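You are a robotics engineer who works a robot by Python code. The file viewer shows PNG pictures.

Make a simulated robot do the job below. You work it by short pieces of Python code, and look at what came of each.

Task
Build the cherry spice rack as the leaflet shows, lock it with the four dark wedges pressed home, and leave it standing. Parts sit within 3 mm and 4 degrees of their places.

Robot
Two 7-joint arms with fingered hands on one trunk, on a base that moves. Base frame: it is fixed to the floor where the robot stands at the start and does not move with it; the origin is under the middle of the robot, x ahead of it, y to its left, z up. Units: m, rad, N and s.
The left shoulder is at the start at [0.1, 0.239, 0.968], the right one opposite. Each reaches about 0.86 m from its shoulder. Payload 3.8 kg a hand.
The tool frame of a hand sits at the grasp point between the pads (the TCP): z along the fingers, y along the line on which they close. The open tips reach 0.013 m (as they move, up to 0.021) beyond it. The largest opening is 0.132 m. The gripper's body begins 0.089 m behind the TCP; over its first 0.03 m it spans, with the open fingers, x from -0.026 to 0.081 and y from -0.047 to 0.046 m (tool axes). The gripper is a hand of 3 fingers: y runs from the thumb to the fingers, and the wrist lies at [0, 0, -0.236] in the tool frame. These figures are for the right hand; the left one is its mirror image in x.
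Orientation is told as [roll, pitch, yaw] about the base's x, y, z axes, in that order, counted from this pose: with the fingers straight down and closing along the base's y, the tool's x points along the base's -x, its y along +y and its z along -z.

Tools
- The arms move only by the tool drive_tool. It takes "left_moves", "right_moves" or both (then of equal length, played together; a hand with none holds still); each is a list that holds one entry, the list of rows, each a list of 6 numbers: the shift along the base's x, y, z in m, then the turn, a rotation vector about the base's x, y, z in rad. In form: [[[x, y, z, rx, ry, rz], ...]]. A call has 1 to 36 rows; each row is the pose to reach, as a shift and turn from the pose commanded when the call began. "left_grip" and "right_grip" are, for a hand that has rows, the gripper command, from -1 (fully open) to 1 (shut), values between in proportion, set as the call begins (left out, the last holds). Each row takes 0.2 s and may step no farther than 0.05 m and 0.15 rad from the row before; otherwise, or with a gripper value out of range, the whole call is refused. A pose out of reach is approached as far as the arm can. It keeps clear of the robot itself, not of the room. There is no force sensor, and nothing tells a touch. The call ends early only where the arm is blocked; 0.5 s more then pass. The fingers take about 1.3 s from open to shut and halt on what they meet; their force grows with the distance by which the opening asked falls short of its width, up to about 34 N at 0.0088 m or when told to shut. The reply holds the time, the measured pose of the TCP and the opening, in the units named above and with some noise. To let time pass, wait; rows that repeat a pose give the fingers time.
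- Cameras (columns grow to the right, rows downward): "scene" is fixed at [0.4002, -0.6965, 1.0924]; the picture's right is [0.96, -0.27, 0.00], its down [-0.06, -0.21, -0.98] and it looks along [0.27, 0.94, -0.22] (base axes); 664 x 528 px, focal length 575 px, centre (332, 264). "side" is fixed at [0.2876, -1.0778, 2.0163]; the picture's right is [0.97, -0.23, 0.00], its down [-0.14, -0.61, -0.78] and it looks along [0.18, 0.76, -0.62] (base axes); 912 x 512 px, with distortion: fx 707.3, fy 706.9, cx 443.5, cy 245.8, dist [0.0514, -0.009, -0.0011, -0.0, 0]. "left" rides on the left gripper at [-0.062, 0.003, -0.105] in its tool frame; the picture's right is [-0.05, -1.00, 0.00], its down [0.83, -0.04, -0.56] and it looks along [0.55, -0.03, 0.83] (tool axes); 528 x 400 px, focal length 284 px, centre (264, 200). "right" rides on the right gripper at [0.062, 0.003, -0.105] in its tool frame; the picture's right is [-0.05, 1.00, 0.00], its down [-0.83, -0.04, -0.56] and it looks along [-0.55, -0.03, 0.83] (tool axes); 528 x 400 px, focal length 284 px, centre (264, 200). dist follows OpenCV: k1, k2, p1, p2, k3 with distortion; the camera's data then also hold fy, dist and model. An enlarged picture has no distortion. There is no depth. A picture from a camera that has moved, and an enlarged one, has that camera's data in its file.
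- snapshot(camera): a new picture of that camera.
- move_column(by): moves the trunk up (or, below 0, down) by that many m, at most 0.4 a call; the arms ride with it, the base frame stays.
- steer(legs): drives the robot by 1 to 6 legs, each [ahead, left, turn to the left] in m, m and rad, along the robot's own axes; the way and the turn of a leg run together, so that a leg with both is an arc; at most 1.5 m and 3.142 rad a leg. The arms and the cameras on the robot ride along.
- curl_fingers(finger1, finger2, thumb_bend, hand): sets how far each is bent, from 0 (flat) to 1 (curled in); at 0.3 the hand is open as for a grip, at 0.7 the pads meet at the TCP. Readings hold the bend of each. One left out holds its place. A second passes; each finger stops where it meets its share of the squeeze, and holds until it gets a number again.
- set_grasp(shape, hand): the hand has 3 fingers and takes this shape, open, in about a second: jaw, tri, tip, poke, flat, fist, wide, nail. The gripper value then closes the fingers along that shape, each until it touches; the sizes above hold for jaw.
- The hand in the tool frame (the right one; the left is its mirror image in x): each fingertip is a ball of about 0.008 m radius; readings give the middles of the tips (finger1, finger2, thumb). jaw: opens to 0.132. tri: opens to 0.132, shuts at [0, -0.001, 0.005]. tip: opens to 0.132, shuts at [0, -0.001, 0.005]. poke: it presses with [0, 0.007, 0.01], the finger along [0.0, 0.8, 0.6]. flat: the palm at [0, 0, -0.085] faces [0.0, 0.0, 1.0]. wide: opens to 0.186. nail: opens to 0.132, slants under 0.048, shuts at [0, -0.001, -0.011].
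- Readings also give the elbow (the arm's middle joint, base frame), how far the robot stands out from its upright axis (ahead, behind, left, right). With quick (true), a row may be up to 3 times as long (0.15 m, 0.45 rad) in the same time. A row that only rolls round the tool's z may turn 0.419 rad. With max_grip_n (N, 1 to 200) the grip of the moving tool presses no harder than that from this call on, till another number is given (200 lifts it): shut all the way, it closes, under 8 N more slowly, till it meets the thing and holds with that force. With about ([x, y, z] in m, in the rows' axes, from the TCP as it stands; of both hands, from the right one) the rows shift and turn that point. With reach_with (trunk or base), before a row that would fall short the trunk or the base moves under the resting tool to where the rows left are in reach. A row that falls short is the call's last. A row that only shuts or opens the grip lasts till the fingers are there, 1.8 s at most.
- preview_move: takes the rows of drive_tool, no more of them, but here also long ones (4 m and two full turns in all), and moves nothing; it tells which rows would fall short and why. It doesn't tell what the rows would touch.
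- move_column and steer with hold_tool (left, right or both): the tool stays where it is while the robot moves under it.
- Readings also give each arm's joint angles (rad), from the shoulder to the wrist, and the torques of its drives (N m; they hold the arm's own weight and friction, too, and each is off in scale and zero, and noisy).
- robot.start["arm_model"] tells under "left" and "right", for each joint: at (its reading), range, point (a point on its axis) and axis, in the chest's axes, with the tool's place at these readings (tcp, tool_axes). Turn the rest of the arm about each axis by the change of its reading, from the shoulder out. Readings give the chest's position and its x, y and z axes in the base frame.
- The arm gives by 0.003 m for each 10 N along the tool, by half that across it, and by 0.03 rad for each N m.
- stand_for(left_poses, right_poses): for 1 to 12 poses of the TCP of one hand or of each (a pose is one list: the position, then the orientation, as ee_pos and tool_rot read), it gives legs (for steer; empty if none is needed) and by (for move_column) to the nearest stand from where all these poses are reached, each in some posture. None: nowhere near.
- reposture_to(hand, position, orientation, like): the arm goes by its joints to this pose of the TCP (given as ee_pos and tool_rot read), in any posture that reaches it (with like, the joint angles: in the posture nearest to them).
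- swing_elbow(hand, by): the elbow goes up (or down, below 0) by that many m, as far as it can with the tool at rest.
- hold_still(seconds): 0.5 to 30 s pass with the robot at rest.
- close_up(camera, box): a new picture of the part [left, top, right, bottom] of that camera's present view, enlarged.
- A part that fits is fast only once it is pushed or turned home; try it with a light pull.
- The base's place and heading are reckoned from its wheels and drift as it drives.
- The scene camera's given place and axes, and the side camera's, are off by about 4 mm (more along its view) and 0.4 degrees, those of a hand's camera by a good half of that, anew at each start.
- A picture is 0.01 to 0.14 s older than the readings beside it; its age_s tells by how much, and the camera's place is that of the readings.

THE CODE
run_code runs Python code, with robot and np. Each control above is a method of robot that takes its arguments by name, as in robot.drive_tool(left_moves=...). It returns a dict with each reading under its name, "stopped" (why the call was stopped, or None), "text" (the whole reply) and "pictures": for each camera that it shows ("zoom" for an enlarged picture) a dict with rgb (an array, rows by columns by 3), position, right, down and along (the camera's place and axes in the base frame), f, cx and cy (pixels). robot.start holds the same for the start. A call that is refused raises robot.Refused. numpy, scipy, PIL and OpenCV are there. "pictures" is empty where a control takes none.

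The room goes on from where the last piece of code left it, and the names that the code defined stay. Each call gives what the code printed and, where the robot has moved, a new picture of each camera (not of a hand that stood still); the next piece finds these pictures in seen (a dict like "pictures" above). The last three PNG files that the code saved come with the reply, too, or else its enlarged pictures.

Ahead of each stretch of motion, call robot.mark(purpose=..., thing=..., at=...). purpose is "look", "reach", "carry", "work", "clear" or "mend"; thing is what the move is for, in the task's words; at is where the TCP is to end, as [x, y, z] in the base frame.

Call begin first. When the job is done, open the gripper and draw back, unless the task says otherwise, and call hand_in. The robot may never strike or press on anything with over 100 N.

Request:
begin()

```text
The code runs in /workdir/runs/start0.
time_s: 0.0
left_ee_pos: [0.338, 0.372, 0.9834]
left_tool_rot: [0.001, 0.002, -0.001]
left_grip_width: 0.132
left_shape: jaw
left_bend: [0.3, 0.3, 0.3]
left_fingertips: [[-0.0116, 0.0736, 0.0048], [0.0122, 0.0734, 0.0052], [-0.0007, -0.075, 0.0044]]
left_joint angles: [1.271, 2.431, -0.318, 2.058, -0.749, 1.635, -1.122]
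left_joint torques: [3.2, 6.39, 4.36, -3.58, -0.01, -0.04, 0.18]
left_elbow: [0.0622, 0.4798, 1.1794]
right_ee_pos: [0.3723, -0.0074, 1.061]
right_tool_rot: [0.001, 0.0, -0.003]
right_grip_width: 0.132
right_shape: jaw
right_bend: [0.3, 0.3, 0.3]
right_fingertips: [[0.0122, 0.0743, 0.0051], [-0.0123, 0.074, 0.0046], [-0.0001, -0.0746, 0.0043]]
right_joint angles: [2.609, 0.768, -0.972, 1.653, 2.161, -2.011, 0.129]
right_joint torques: [12.7, 2.23, 2.43, -3.64, -0.13, -0.04, -0.08]
right_elbow: [0.3812, -0.2691, 1.1577]
trunk travel left (down, up): [-0.275, 0.207]
robot x, y, heading: [-0.0013, 0.0002, -0.004]
stands out: [0.454, 0.294, 0.561, 0.338]
chest position: [0.0591, 0.0005, 0.9787]
chest axes: [[0.8296, 0.0, -0.5584], [0.0, 1.0, 0.0], [0.5584, 0.0, 0.8296]]
at 0 s; pictures: scene, right, left, side
```

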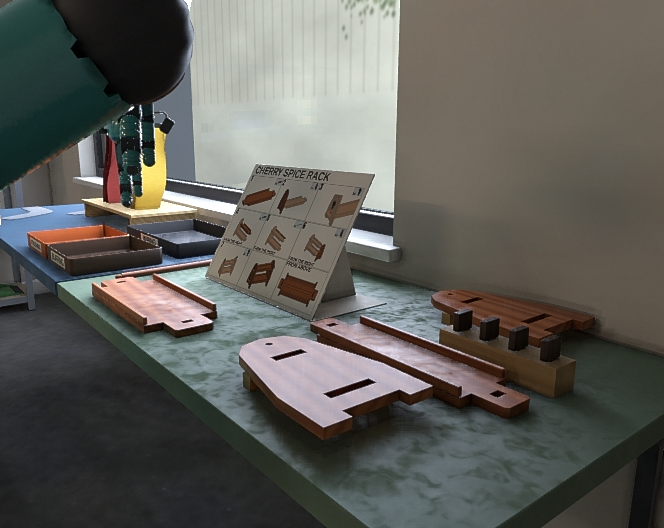

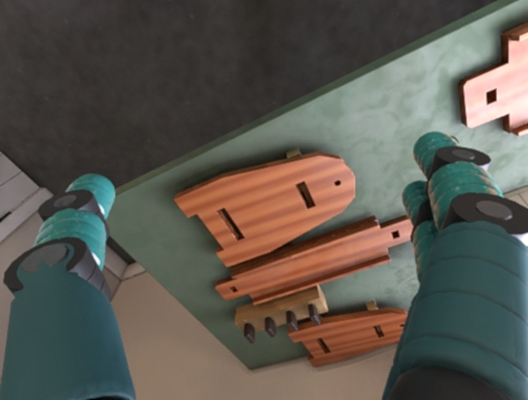

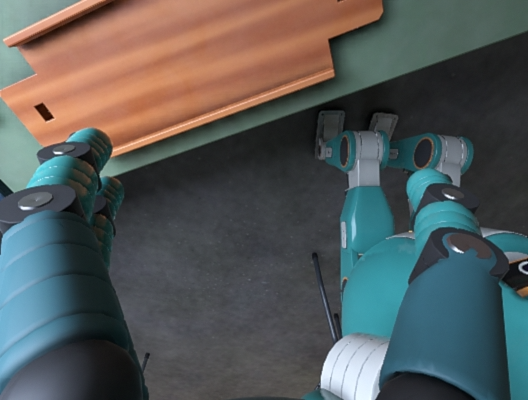

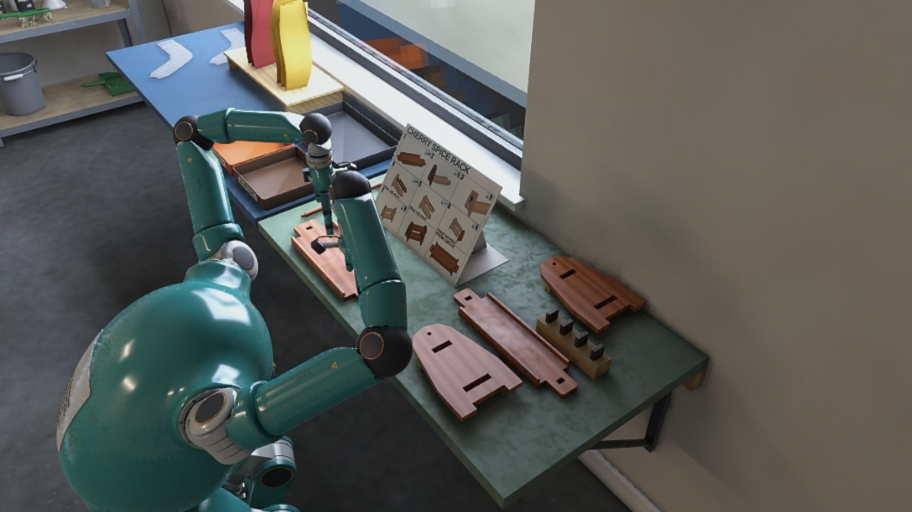

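```python
from PIL import Image
import cv2, json
def save(p,name):
    Image.fromarray(p['rgb']).save(name)
r=robot.close_up(camera='scene',box=[200,155,385,325])
p=r['pictures']['zoom']; print(p['rgb'].shape, {k:v for k,v in p.items() if k!='rgb'})
print(robot.start.keys())
print(robot.start['arm_model'])
```

```text
(528, 664, 3) {'position': array([ 0.4002, -0.6965,  1.0924]), 'right': array([ 0.9616, -0.2743,  0.    ]), 'down': array([-0.0604, -0.2118, -0.9754]), 'along': array([ 0.2676,  0.938 , -0.2203]), 'f': 1786.6, 'cx': 454.7, 'cy': 338.5, 'age_s': 0.102}
dict_keys(['stopped', 'text', 'time_s', 'left_ee_pos', 'left_tool_rot', 'left_grip_width', 'left_shape', 'left_bend', 'left_fingertips', 'left_joint angles', 'left_joint torques', 'left_elbow', 'right_ee_pos', 'right_tool_rot', 'right_grip_width', 'right_shape', 'right_bend', 'right_fingertips', 'right_joint angles', 'right_joint torques', 'right_elbow', 'trunk travel left (down, up)', 'robot x, y, heading', 'stands out', 'chest position', 'chest axes', 'pictures', 'arm_model'])
{'left': {'at': [1.27043, 2.43177, -0.31852, 2.05757, -0.7484, 1.63555, -1.1226], 'range': [[-1.15192, 2.96706], [-0.40143, 2.56563], [-2.56563, 2.56563], [0.03491, 2.51327], [-2.86234, 2.86234], [-2.00713, 2.00713], [-3.00197, 3.00197]], 'point': [[0.02, 0.1739, 0.0], [0.0395, 0.2387, 0.0137], [-0.0097, 0.3124, 0.0525], [-0.1085, 0.4819, 0.1678], [-0.0468, 0.4595, 0.2428], [0.0968, 0.372, 0.3553], [0.1275, 0.372, 0.3097]], 'axis': [[0.0, -0.9553, -0.2955], [0.2959, -0.2823, 0.9126], [0.5082, -0.7624, -0.4006], [0.6755, 0.6414, -0.3638], [-0.7099, 0.4324, -0.5559], [0.3594, 0.9012, 0.2421], [-0.5585, -0.0001, 0.8295]], 'slides': [False, False, False, False, False, False, False], 'tcp': [0.2288, 0.372, 0.1592], 'tool_axes': [[-0.8295,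 -0.0001, -0.5585], [-0.0001, 1.0, 0.0], [0.5585, 0.0001, -0.8295]]}, 'right': {'at': [2.60874, 0.7676, -0.9718, 1.65318, 2.16054, -2.0101, 0.12863], 'range': [[-1.15192, 2.96706], [-0.40143, 2.56563], [-2.56563, 2.56563], [0.03491, 2.51327], [-2.86234, 2.86234], [-2.00713, 2.00713], [-3.00197, 3.00197]], 'point': [[0.02, -0.1739, 0.0], [0.0304, -0.2317, 0.0363], [0.0742, -0.2514, 0.1202], [0.1678, -0.2711, 0.3267], [0.1487, -0.1895, 0.3808], [0.0814, -0.0079, 0.4393], [0.1121, -0.0079, 0.3937]], 'axis': [[0.0, -0.9553, 0.2955], [0.8614, -0.1501, -0.4853], [0.4534, -0.2035, 0.8678], [-0.8405, -0.4215, 0.3404], [-0.3328, 0.8975, 0.2894], [0.8228, 0.1264, 0.5542], [0.5586, 0.0008, -0.8295]], 'slides': [False, False, False, False, False, False, False], 'tcp': [0.2134, -0.0077, 0.2433], 'tool_axes': [[-0.8295, 0.0019, -0.5586], [0.0011, 1.0, 0.0017], [0.5586, 0.0008, -0.8295]]}}
at 0 s; pictures: 002_zoom.png
```

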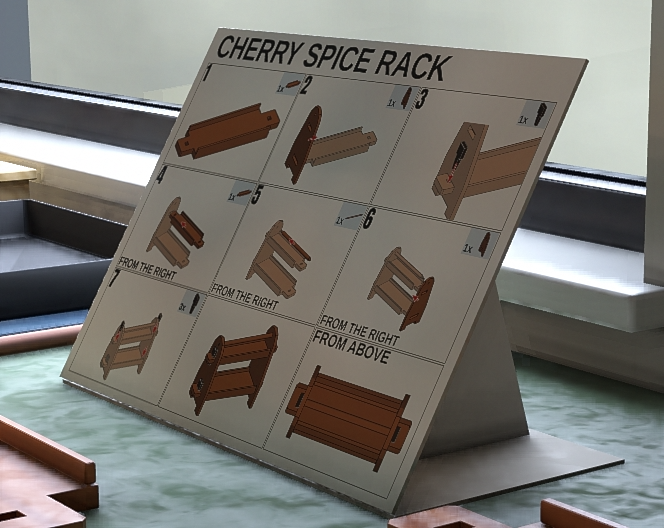

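```python
Z={}
def zoom(cam,box,name=None):
    r=robot.close_up(camera=cam,box=box)
    p=r['pictures']['zoom']
    if name:
        Z[name]=p; save(p,name+'.png')
    return p
zoom('scene',[235,168,315,232],'l1')
zoom('scene',[295,172,375,236],'l2')
zoom('scene',[215,205,305,277],'l3')
```

```text
at 0 s; pictures: l1.png, l2.png, l3.png
```

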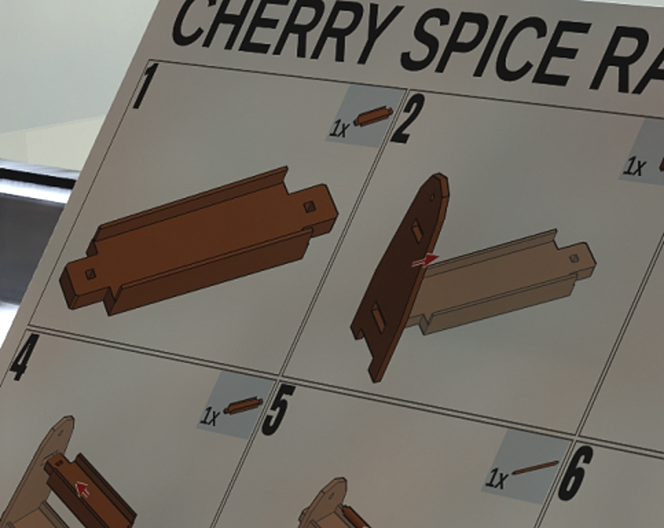

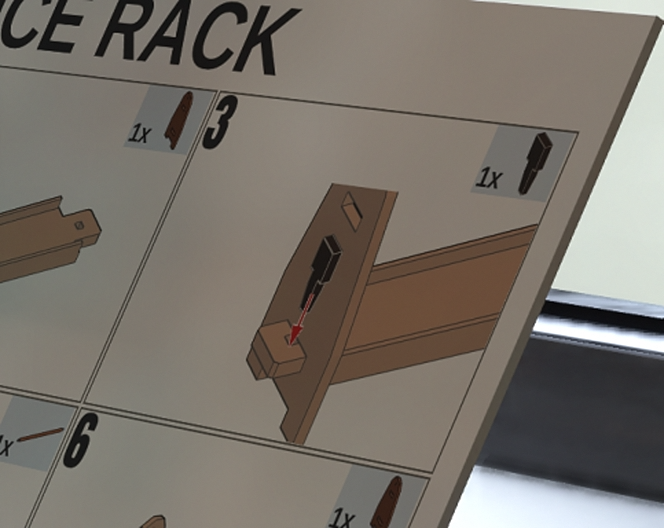

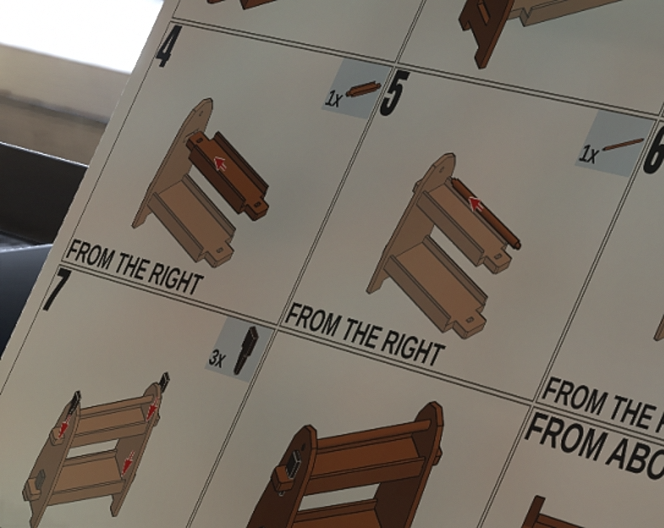

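```python
zoom('scene',[275,210,365,282],'l4')
zoom('scene',[205,240,295,312],'l5')
zoom('scene',[255,245,345,317],'l6')
```

```text
at 0 s; pictures: l4.png, l5.png, l6.png
```

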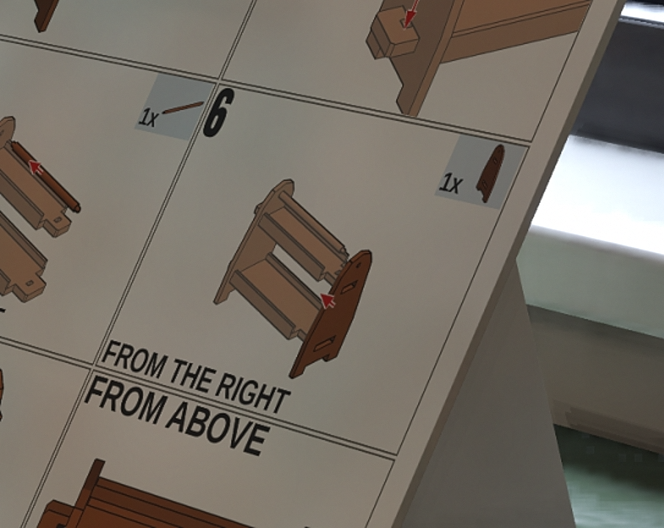

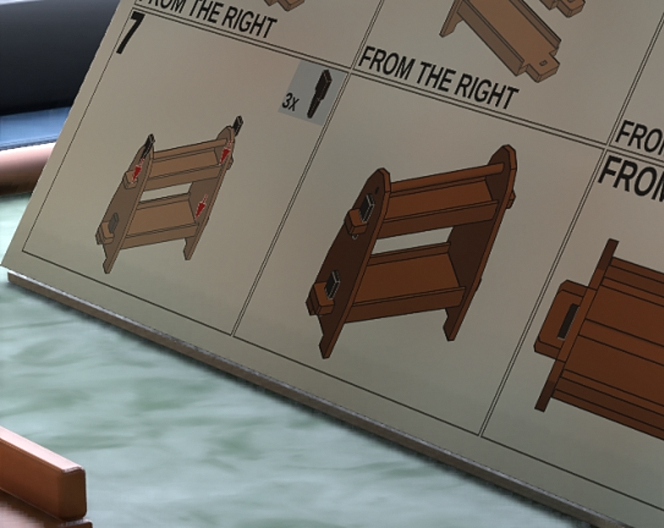

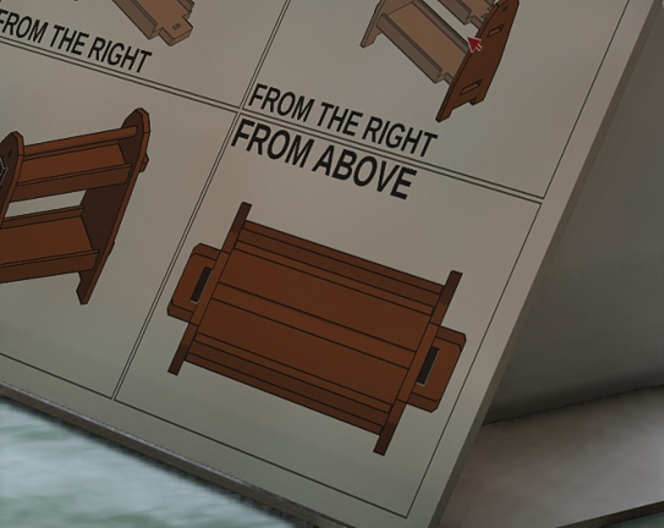

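```python
zoom('scene',[225,300,455,460],'s_side1')
zoom('scene',[420,270,610,420],'s_wedge')
zoom('scene',[80,240,240,360],'s_shelf1')
```

```text
at 0 s; pictures: s_side1.png, s_wedge.png, s_shelf1.png
```

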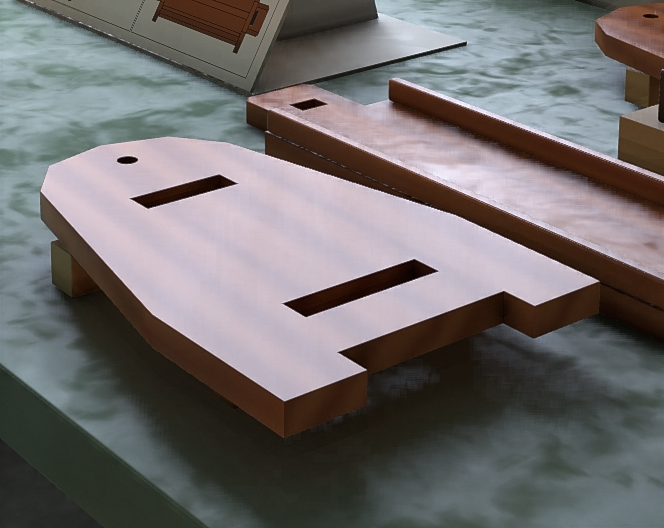

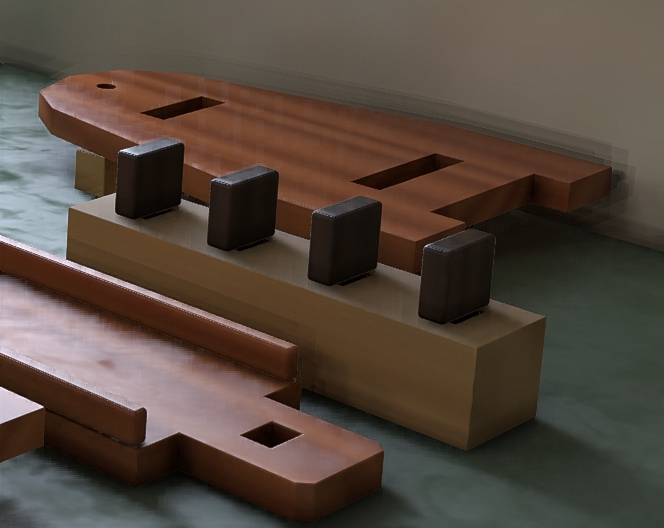

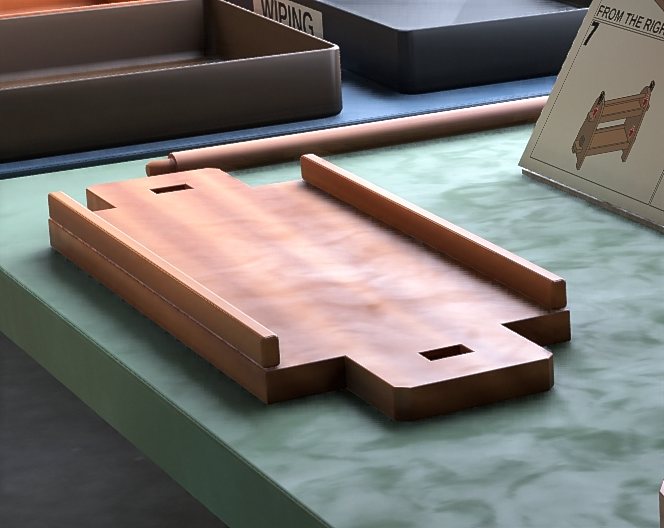

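```python
zoom('side',[400,280,620,430],'d_a')
zoom('side',[510,240,670,390],'d_b')
zoom('side',[270,160,430,310],'d_c')
```

```text
at 0 s; pictures: d_a.png, d_b.png, d_c.png
```

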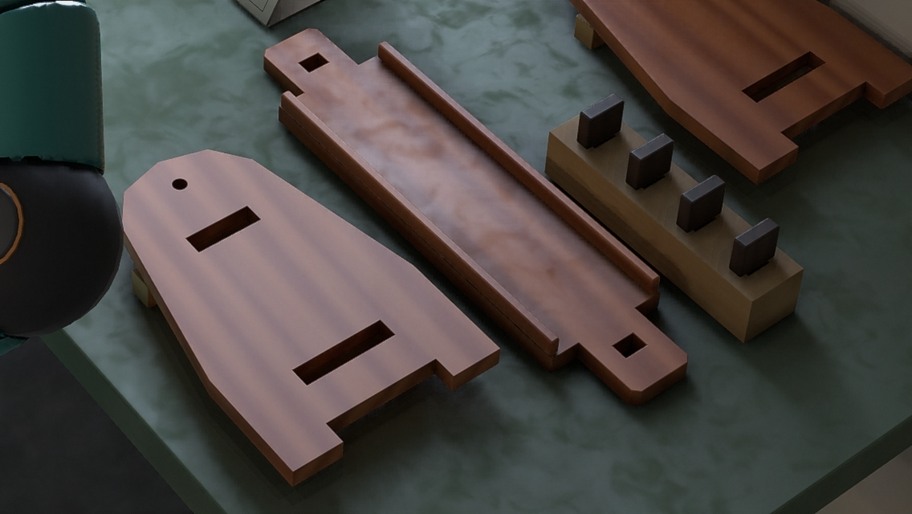

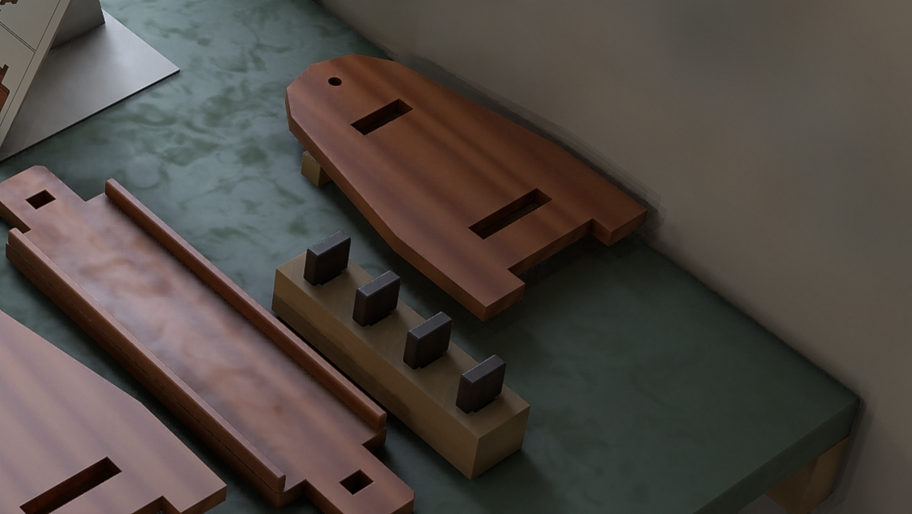

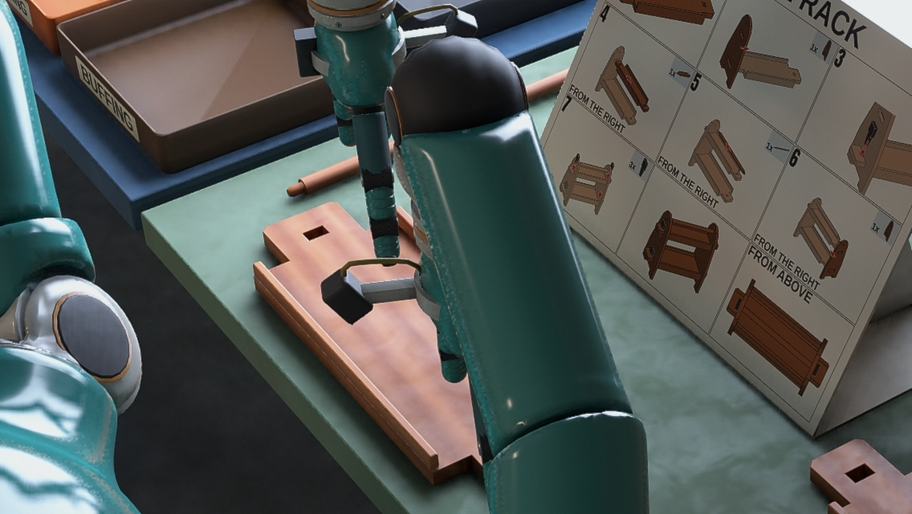

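```python
for k,p in robot.start['pictures'].items():
    print(k,{a:b for a,b in p.items() if a!='rgb'}, p['rgb'].shape)
for k in ['d_a','s_side1']:
    print(k,{a:b for a,b in Z[k].items() if a!='rgb'})
zoom('right',[160,130,430,380],'r_a')
zoom('right',[396,10,528,160],'r_b')
zoom('left',[0,0,400,200],'lf_a')
```

```text
scene {'position': array([ 0.4002, -0.6965,  1.0924]), 'right': array([ 0.9616, -0.2743,  0.    ]), 'down': array([-0.0604, -0.2118, -0.9754]), 'along': array([ 0.2676,  0.938 , -0.2203]), 'f': 575.2, 'cx': 332.0, 'cy': 264.0, 'age_s': 0.102} (528, 664, 3)
right {'position': array([ 0.3091, -0.0041,  1.166 ]), 'right': array([5.480e-02, 9.985e-01, 6.000e-04]), 'down': array([ 0.8309, -0.046 ,  0.5545]), 'along': array([ 0.5536, -0.0299, -0.8321]), 'f': 283.8, 'cx': 264.0, 'cy': 200.0, 'age_s': 0.089} (400, 528, 3)
left {'position': array([0.3991, 0.375 , 1.0872]), 'right': array([ 5.100e-02, -9.987e-01, -4.000e-04]), 'down': array([-0.8312, -0.0426,  0.5544]), 'along': array([-0.5537, -0.0279, -0.8323]), 'f': 283.8, 'cx': 264.0, 'cy': 200.0, 'age_s': 0.102} (400, 528, 3)
side {'position': array([ 0.2876, -1.0778,  2.0163]), 'right': array([ 0.9738, -0.2275,  0.    ]), 'down': array([-0.1417, -0.6066, -0.7822]), 'along': array([ 0.1779,  0.7617, -0.623 ]), 'f': 707.3, 'cx': 443.5, 'cy': 245.8, 'fy': 706.9, 'dist': array([ 0.0514, -0.009 , -0.0011, -0.    ,  0.    ]), 'model': 'radial', 'age_s': 0.106} (512, 912, 3)
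d_a {'position': array([ 0.2876, -1.0778,  2.0163]), 'right': array([ 0.9738, -0.2275,  0.    ]), 'down': array([-0.1417, -0.6066, -0.7822]), 'along': array([ 0.1779,  0.7617, -0.623 ]), 'f': 2428.0, 'cx': 228.5, 'cy': -117.3, 'age_s': 0.106}
s_side1 {'position': array([ 0.4002, -0.6965,  1.0924]), 'right': array([ 0.9616, -0.2743,  0.    ]), 'down': array([-0.0604, -0.2118, -0.9754]), 'along': array([ 0.2676,  0.938 , -0.2203]), 'f': 1660.6, 'cx': 308.9, 'cy': -70.9, 'age_s': 0.102}
at 0 s; pictures: r_a.png, r_b.png, lf_a.png
```

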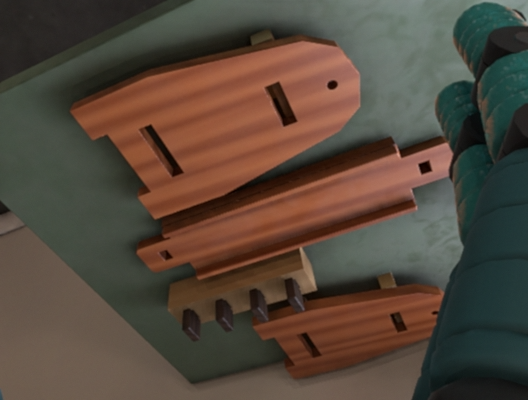

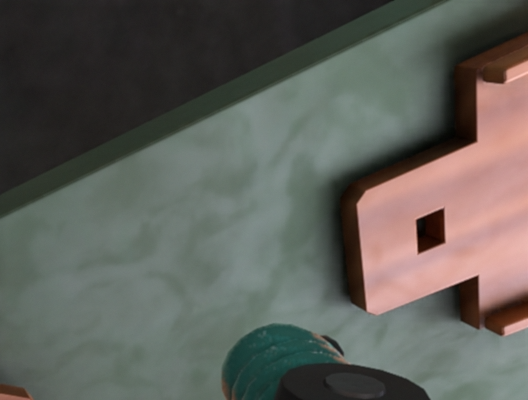

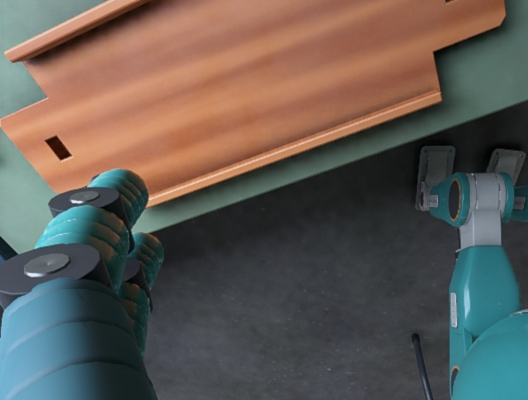

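```python
np.set_printoptions(precision=4,suppress=True,linewidth=150)
from scipy.spatial.transform import Rotation as Rot
from scipy.optimize import least_squares
def ray(p,u,v):
    d=p['along']+p['right']*(u-p['cx'])/p['f']+p['down']*(v-p['cy'])/p['f']
    return np.array(p['position']),d/np.linalg.norm(d)
def proj(p,X):
    X=np.atleast_2d(X)-p['position']
    M=np.linalg.inv(np.stack([p['right'],p['down'],p['along']],1))
    c=X@M.T
    return np.stack([p['cx']+p['f']*c[:,0]/c[:,2],p['cy']+p['f']*c[:,1]/c[:,2]],1)
def tri(obs):
    A=np.zeros((3,3));b=np.zeros(3);rs=[]
    for p,u,v in obs:
        if isinstance(p,str):p=Z[p]
        o,d=ray(p,u,v);M=np.eye(3)-np.outer(d,d);A+=M;b+=M@o;rs.append((o,d))
    X=np.linalg.solve(A,b)
    return X,[round(float(np.linalg.norm(np.cross(X-o,d)))*1000,1) for o,d in rs]
def onz(p,u,v,z):
    if isinstance(p,str):p=Z[p]
    o,d=ray(p,u,v);return o+d*(z-o[2])/d[2]
a=[(285,402),(367,369),(340,352),(503,292),(536,307),(599,281),(283,303),(305,317),(438,271),(415,259),(131,198),(148,209),(238,183),(219,174),(127,160),(285,438)]
b=[(294,471),(343,442),(327,423),(436,360),(453,377),(500,348),(292,370),(307,385),(396,334),(381,320),(186,238),(199,252),(261,219),(248,206),(180,184),(294,487)]
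for x,y in zip(a,b): print(tri([('s_side1',*x),('d_a',*y)]))
print('wedge block')
for x,y in [((468,450),(472,479)),((476,348),(477,439)),((545,317),(530,404)),((68,208),(276,268))]: print(tri([('s_wedge',*x),('d_b',*y)]))
print('side 2')
for x,y in [((106,86),(335,81)),((611,167),(648,209)),((570,183),(611,233)),((415,241),(485,308)),((351,181),(469,227)),((463,161),(551,199))]: print(tri([('s_wedge',*x),('d_b',*y)]))
print('shelf wide')
for x,y in [((268,403),(434,485)),((171,188),(316,233)),((148,170),(290,192))]: print(tri([('s_shelf1',*x),('d_c',*y)]))
```

```text
(array([ 0.5445, -0.158 ,  0.7882]), [0.2, 0.2])
(array([ 0.5801, -0.1444,  0.7895]), [0.6, 0.6])
(array([ 0.5745, -0.1272,  0.7889]), [0.7, 0.7])
(array([ 0.6569, -0.0933,  0.7884]), [0.6, 0.6])
(array([ 0.6641, -0.1096,  0.7882]), [1.3, 1.3])
(array([ 0.7011, -0.0928,  0.7877]), [1.0, 1.0])
(array([ 0.5636, -0.0812,  0.7899]), [1.0, 1.0])
(array([ 0.5697, -0.0947,  0.7891]), [0.5, 0.5])
(array([ 0.6377, -0.0662,  0.7885]), [0.6, 0.6])
(array([ 0.6315, -0.0531,  0.7893]), [0.9, 0.9])
(array([0.5219, 0.0466, 0.7912]), [1.5, 1.5])
(array([0.5277, 0.0327, 0.7904]), [1.4, 1.4])
(array([0.5761, 0.0522, 0.791 ]), [1.5, 1.5])
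(array([0.5699, 0.0662, 0.7911]), [1.2, 1.2])
(array([0.5288, 0.0976, 0.7913]), [1.6, 1.6])
(array([ 0.5441, -0.1597,  0.7746]), [0.0, 0.0])
wedge block
(array([ 0.8771, -0.0961,  0.7498]), [1.6, 1.6])
(array([ 0.8742, -0.0983,  0.7927]), [2.1, 2.1])
(array([ 0.922 , -0.0763,  0.7912]), [2.3, 2.3])
(array([0.7972, 0.0858, 0.7933]), [2.0, 2.0])
side 2
(array([0.9132, 0.2764, 0.79  ]), [3.2, 3.2])
(array([1.0883, 0.0863, 0.7874]), [3.2, 3.2])
(array([1.0498, 0.0679, 0.7885]), [3.0, 3.0])
(array([0.9296, 0.0176, 0.7888]), [2.4, 2.4])
(array([0.9512, 0.0982, 0.7884]), [2.5, 2.5])
(array([1.0228, 0.1121, 0.7881]), [3.3, 3.3])
shelf wide
(array([0.3449, 0.2941, 0.7575]), [2.9, 2.9])
(array([0.2858, 0.6117, 0.7742]), [4.6, 4.6])
(array([0.2684, 0.686 , 0.7674]), [4.5, 4.5])
at 0 s; pictures: none, as the robot has not moved
```

```python
def z6(cam,cx,cy,name,k=6):
    W,H={'scene':(664,528),'side':(912,512),'left':(528,400),'right':(528,400)}[cam]
    w,h=W/k,H/k
    l=min(max(cx-w/2,0),W-w);t=min(max(cy-h/2,0),H-h)
    return zoom(cam,[l,t,l+w,t+h],name)
z6('scene',355,395,'a1');z6('scene',285,365,'a2');z6('scene',485,385,'a3')
for k in ['a1','a2','a3']:print(Z[k]['f'])
```

```text
3451.4
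3451.4
3451.4
at 0 s; pictures: a1.png, a2.png, a3.png
```

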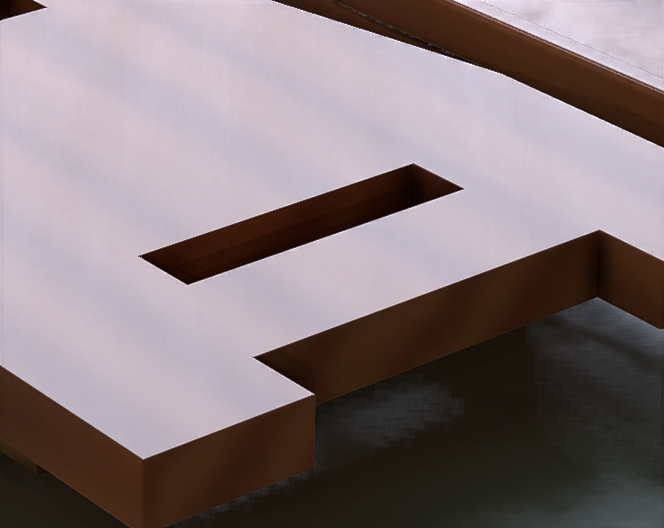

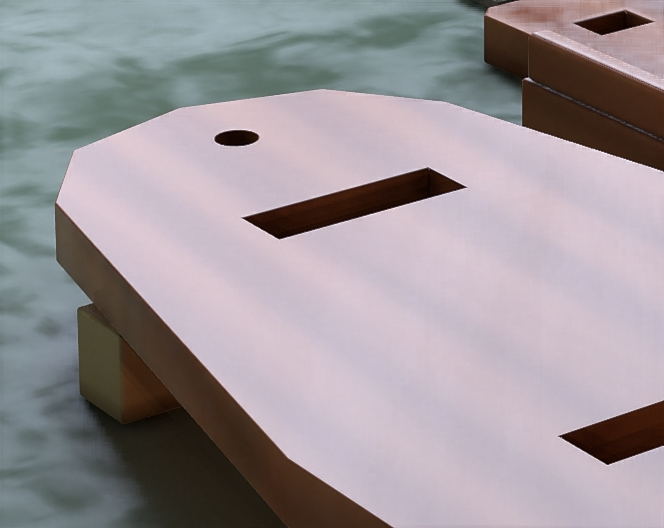

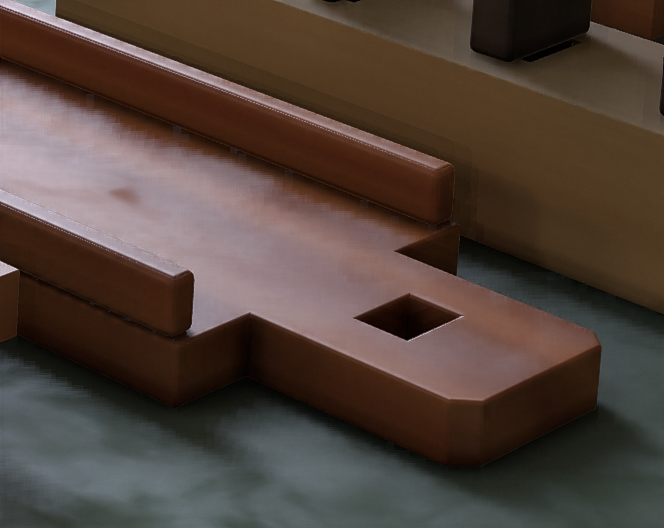

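```python
z6('scene',175,315,'a4');z6('scene',130,285,'a5');z6('scene',530,355,'a6')
```

```text
at 0 s; pictures: a4.png, a5.png, a6.png
```

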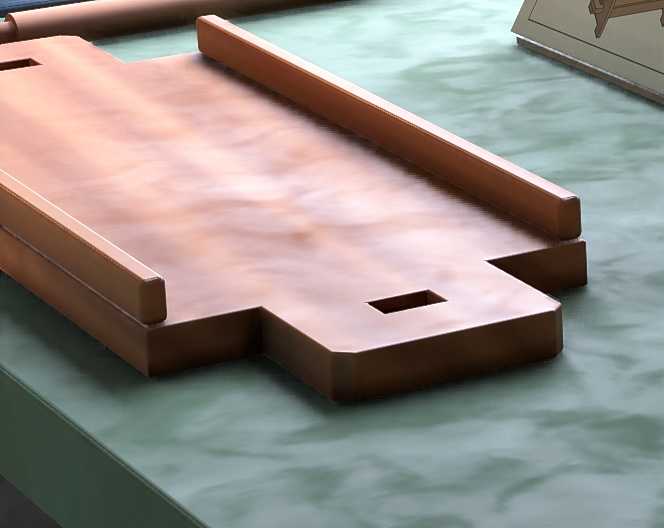

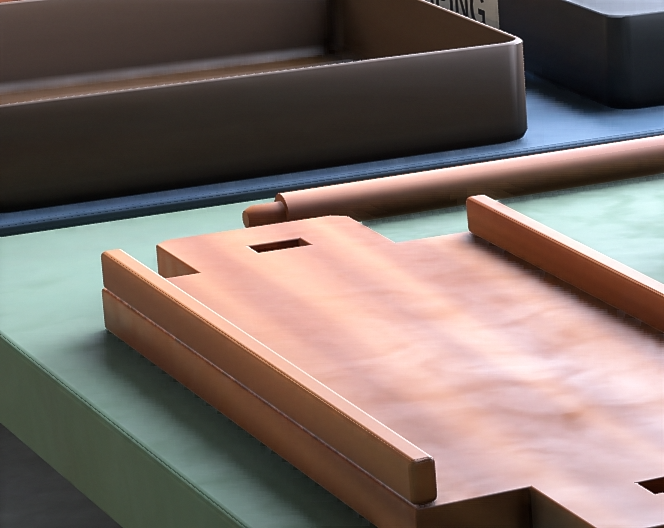

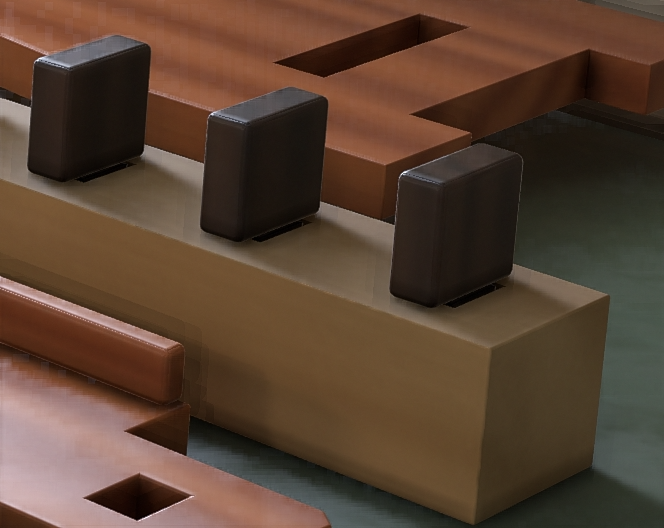

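```python
z6('side',468,385,'b1');z6('side',560,355,'b2');z6('side',590,293,'b3')
```

```text
at 0 s; pictures: b1.png, b2.png, b3.png
```

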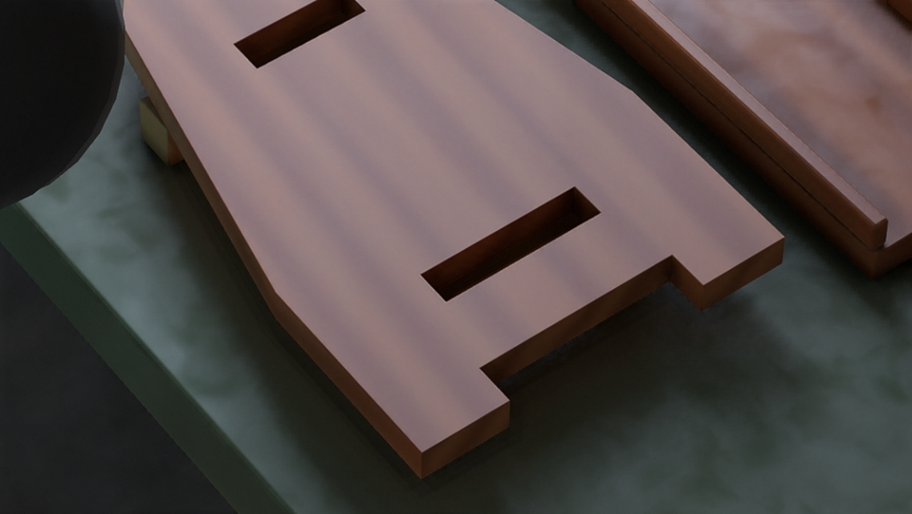

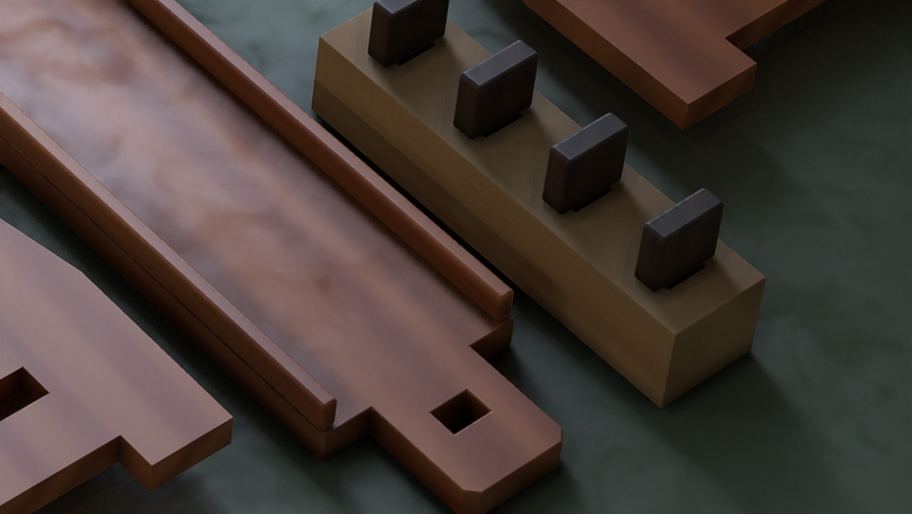

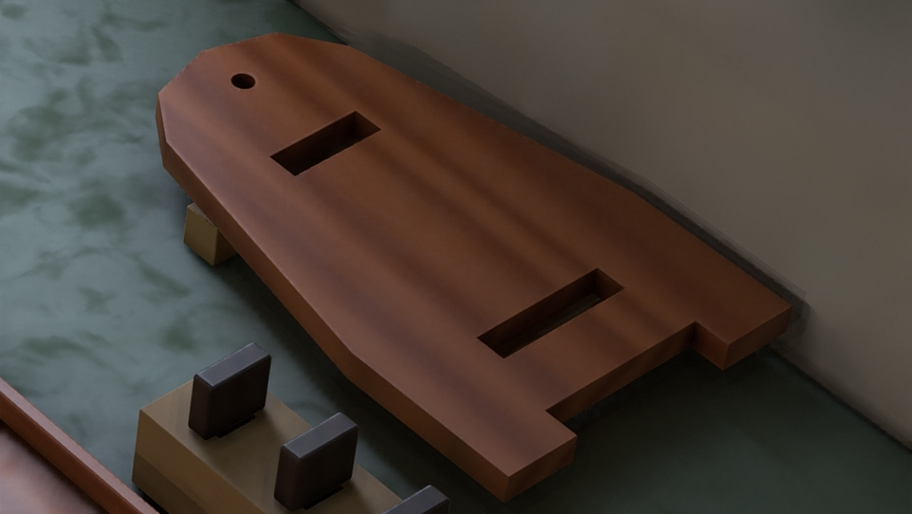

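```python
def crop(name,box,k=3,g=0.55,out=None):
    p=Z[name] if isinstance(name,str) else name
    im=p['rgb'][box[1]:box[3],box[0]:box[2]].astype(float)/255
    im=(im**g*255).astype(np.uint8)
    im=cv2.resize(im,None,fx=k,fy=k,interpolation=cv2.INTER_CUBIC)
    if out: Image.fromarray(im).save(out)
    return im
crop('a1',[120,140,480,300],3,0.45,'c1.png')
crop('b3',[450,250,650,380],5,0.45,'c2.png')
crop('a6',[180,70,560,330],3,0.45,'c3.png');
```

```text
at 0 s; pictures: c1.png, c2.png, c3.png
```

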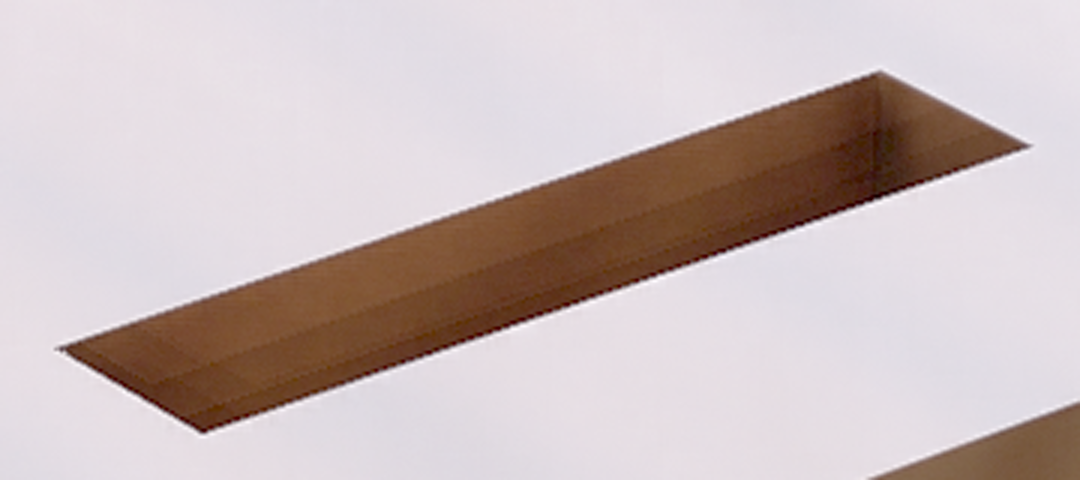

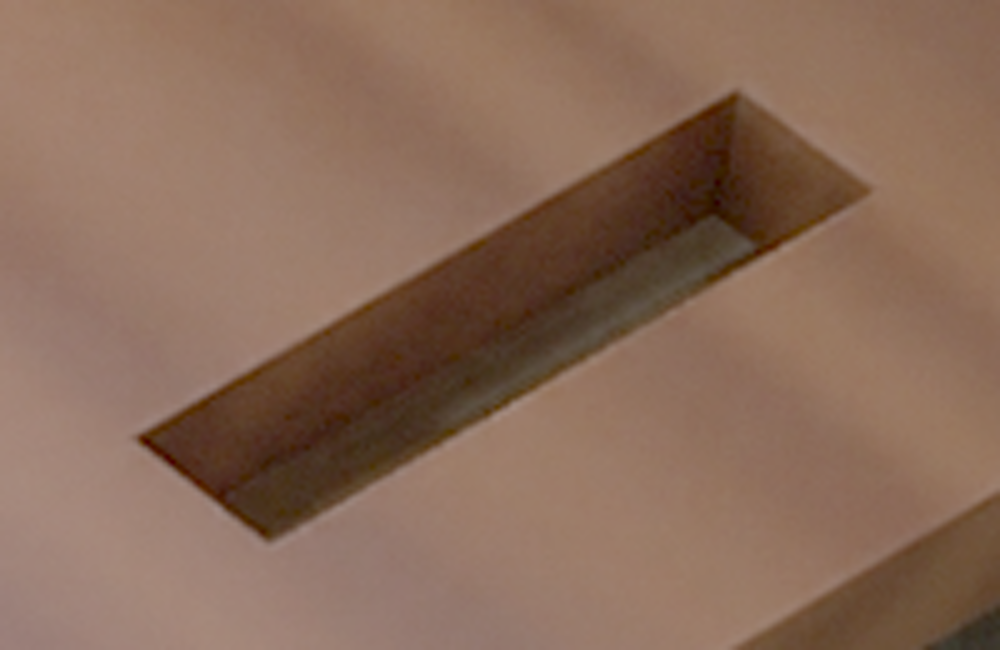

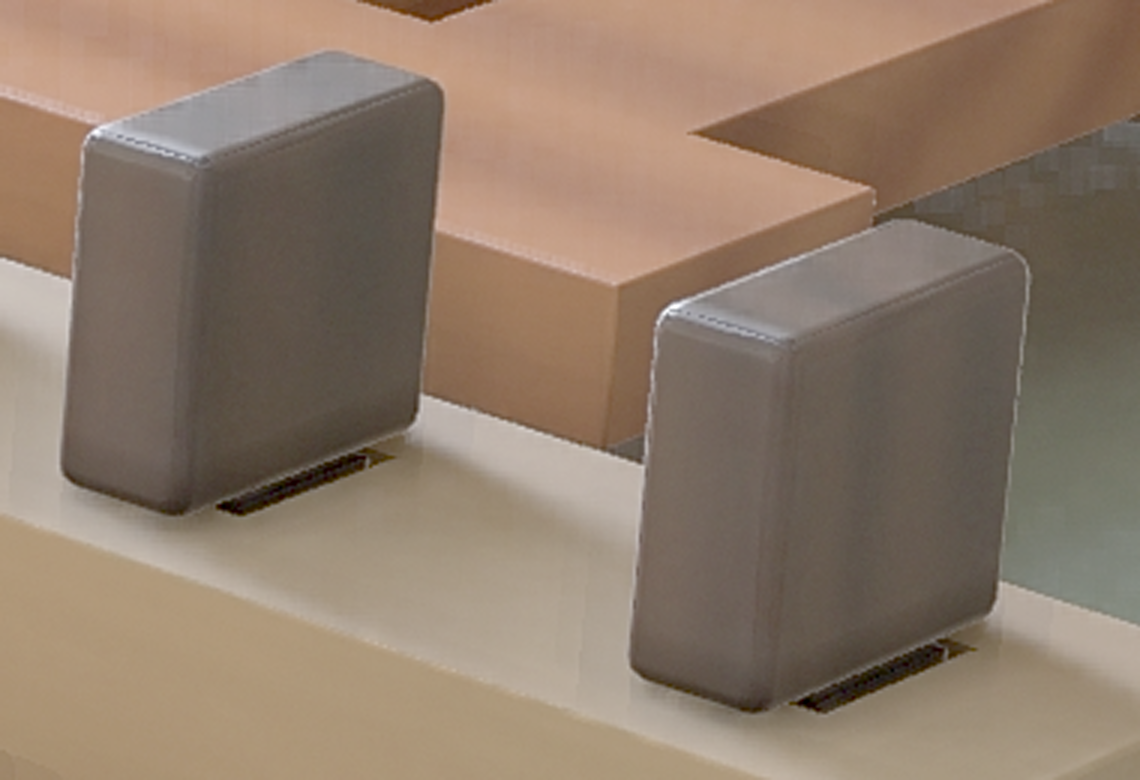

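```python
zoom('scene',[322,190,352,228],'w1');zoom('scene',[345,180,367,198],'w2');zoom('scene',[243,255,283,295],'w3')
for k in ['w1','w2','w3']:
    crop(k,[0,0,664,528],1.5,0.6,k+'.png')
```

```text
at 0 s; pictures: w1.png, w2.png, w3.png
```

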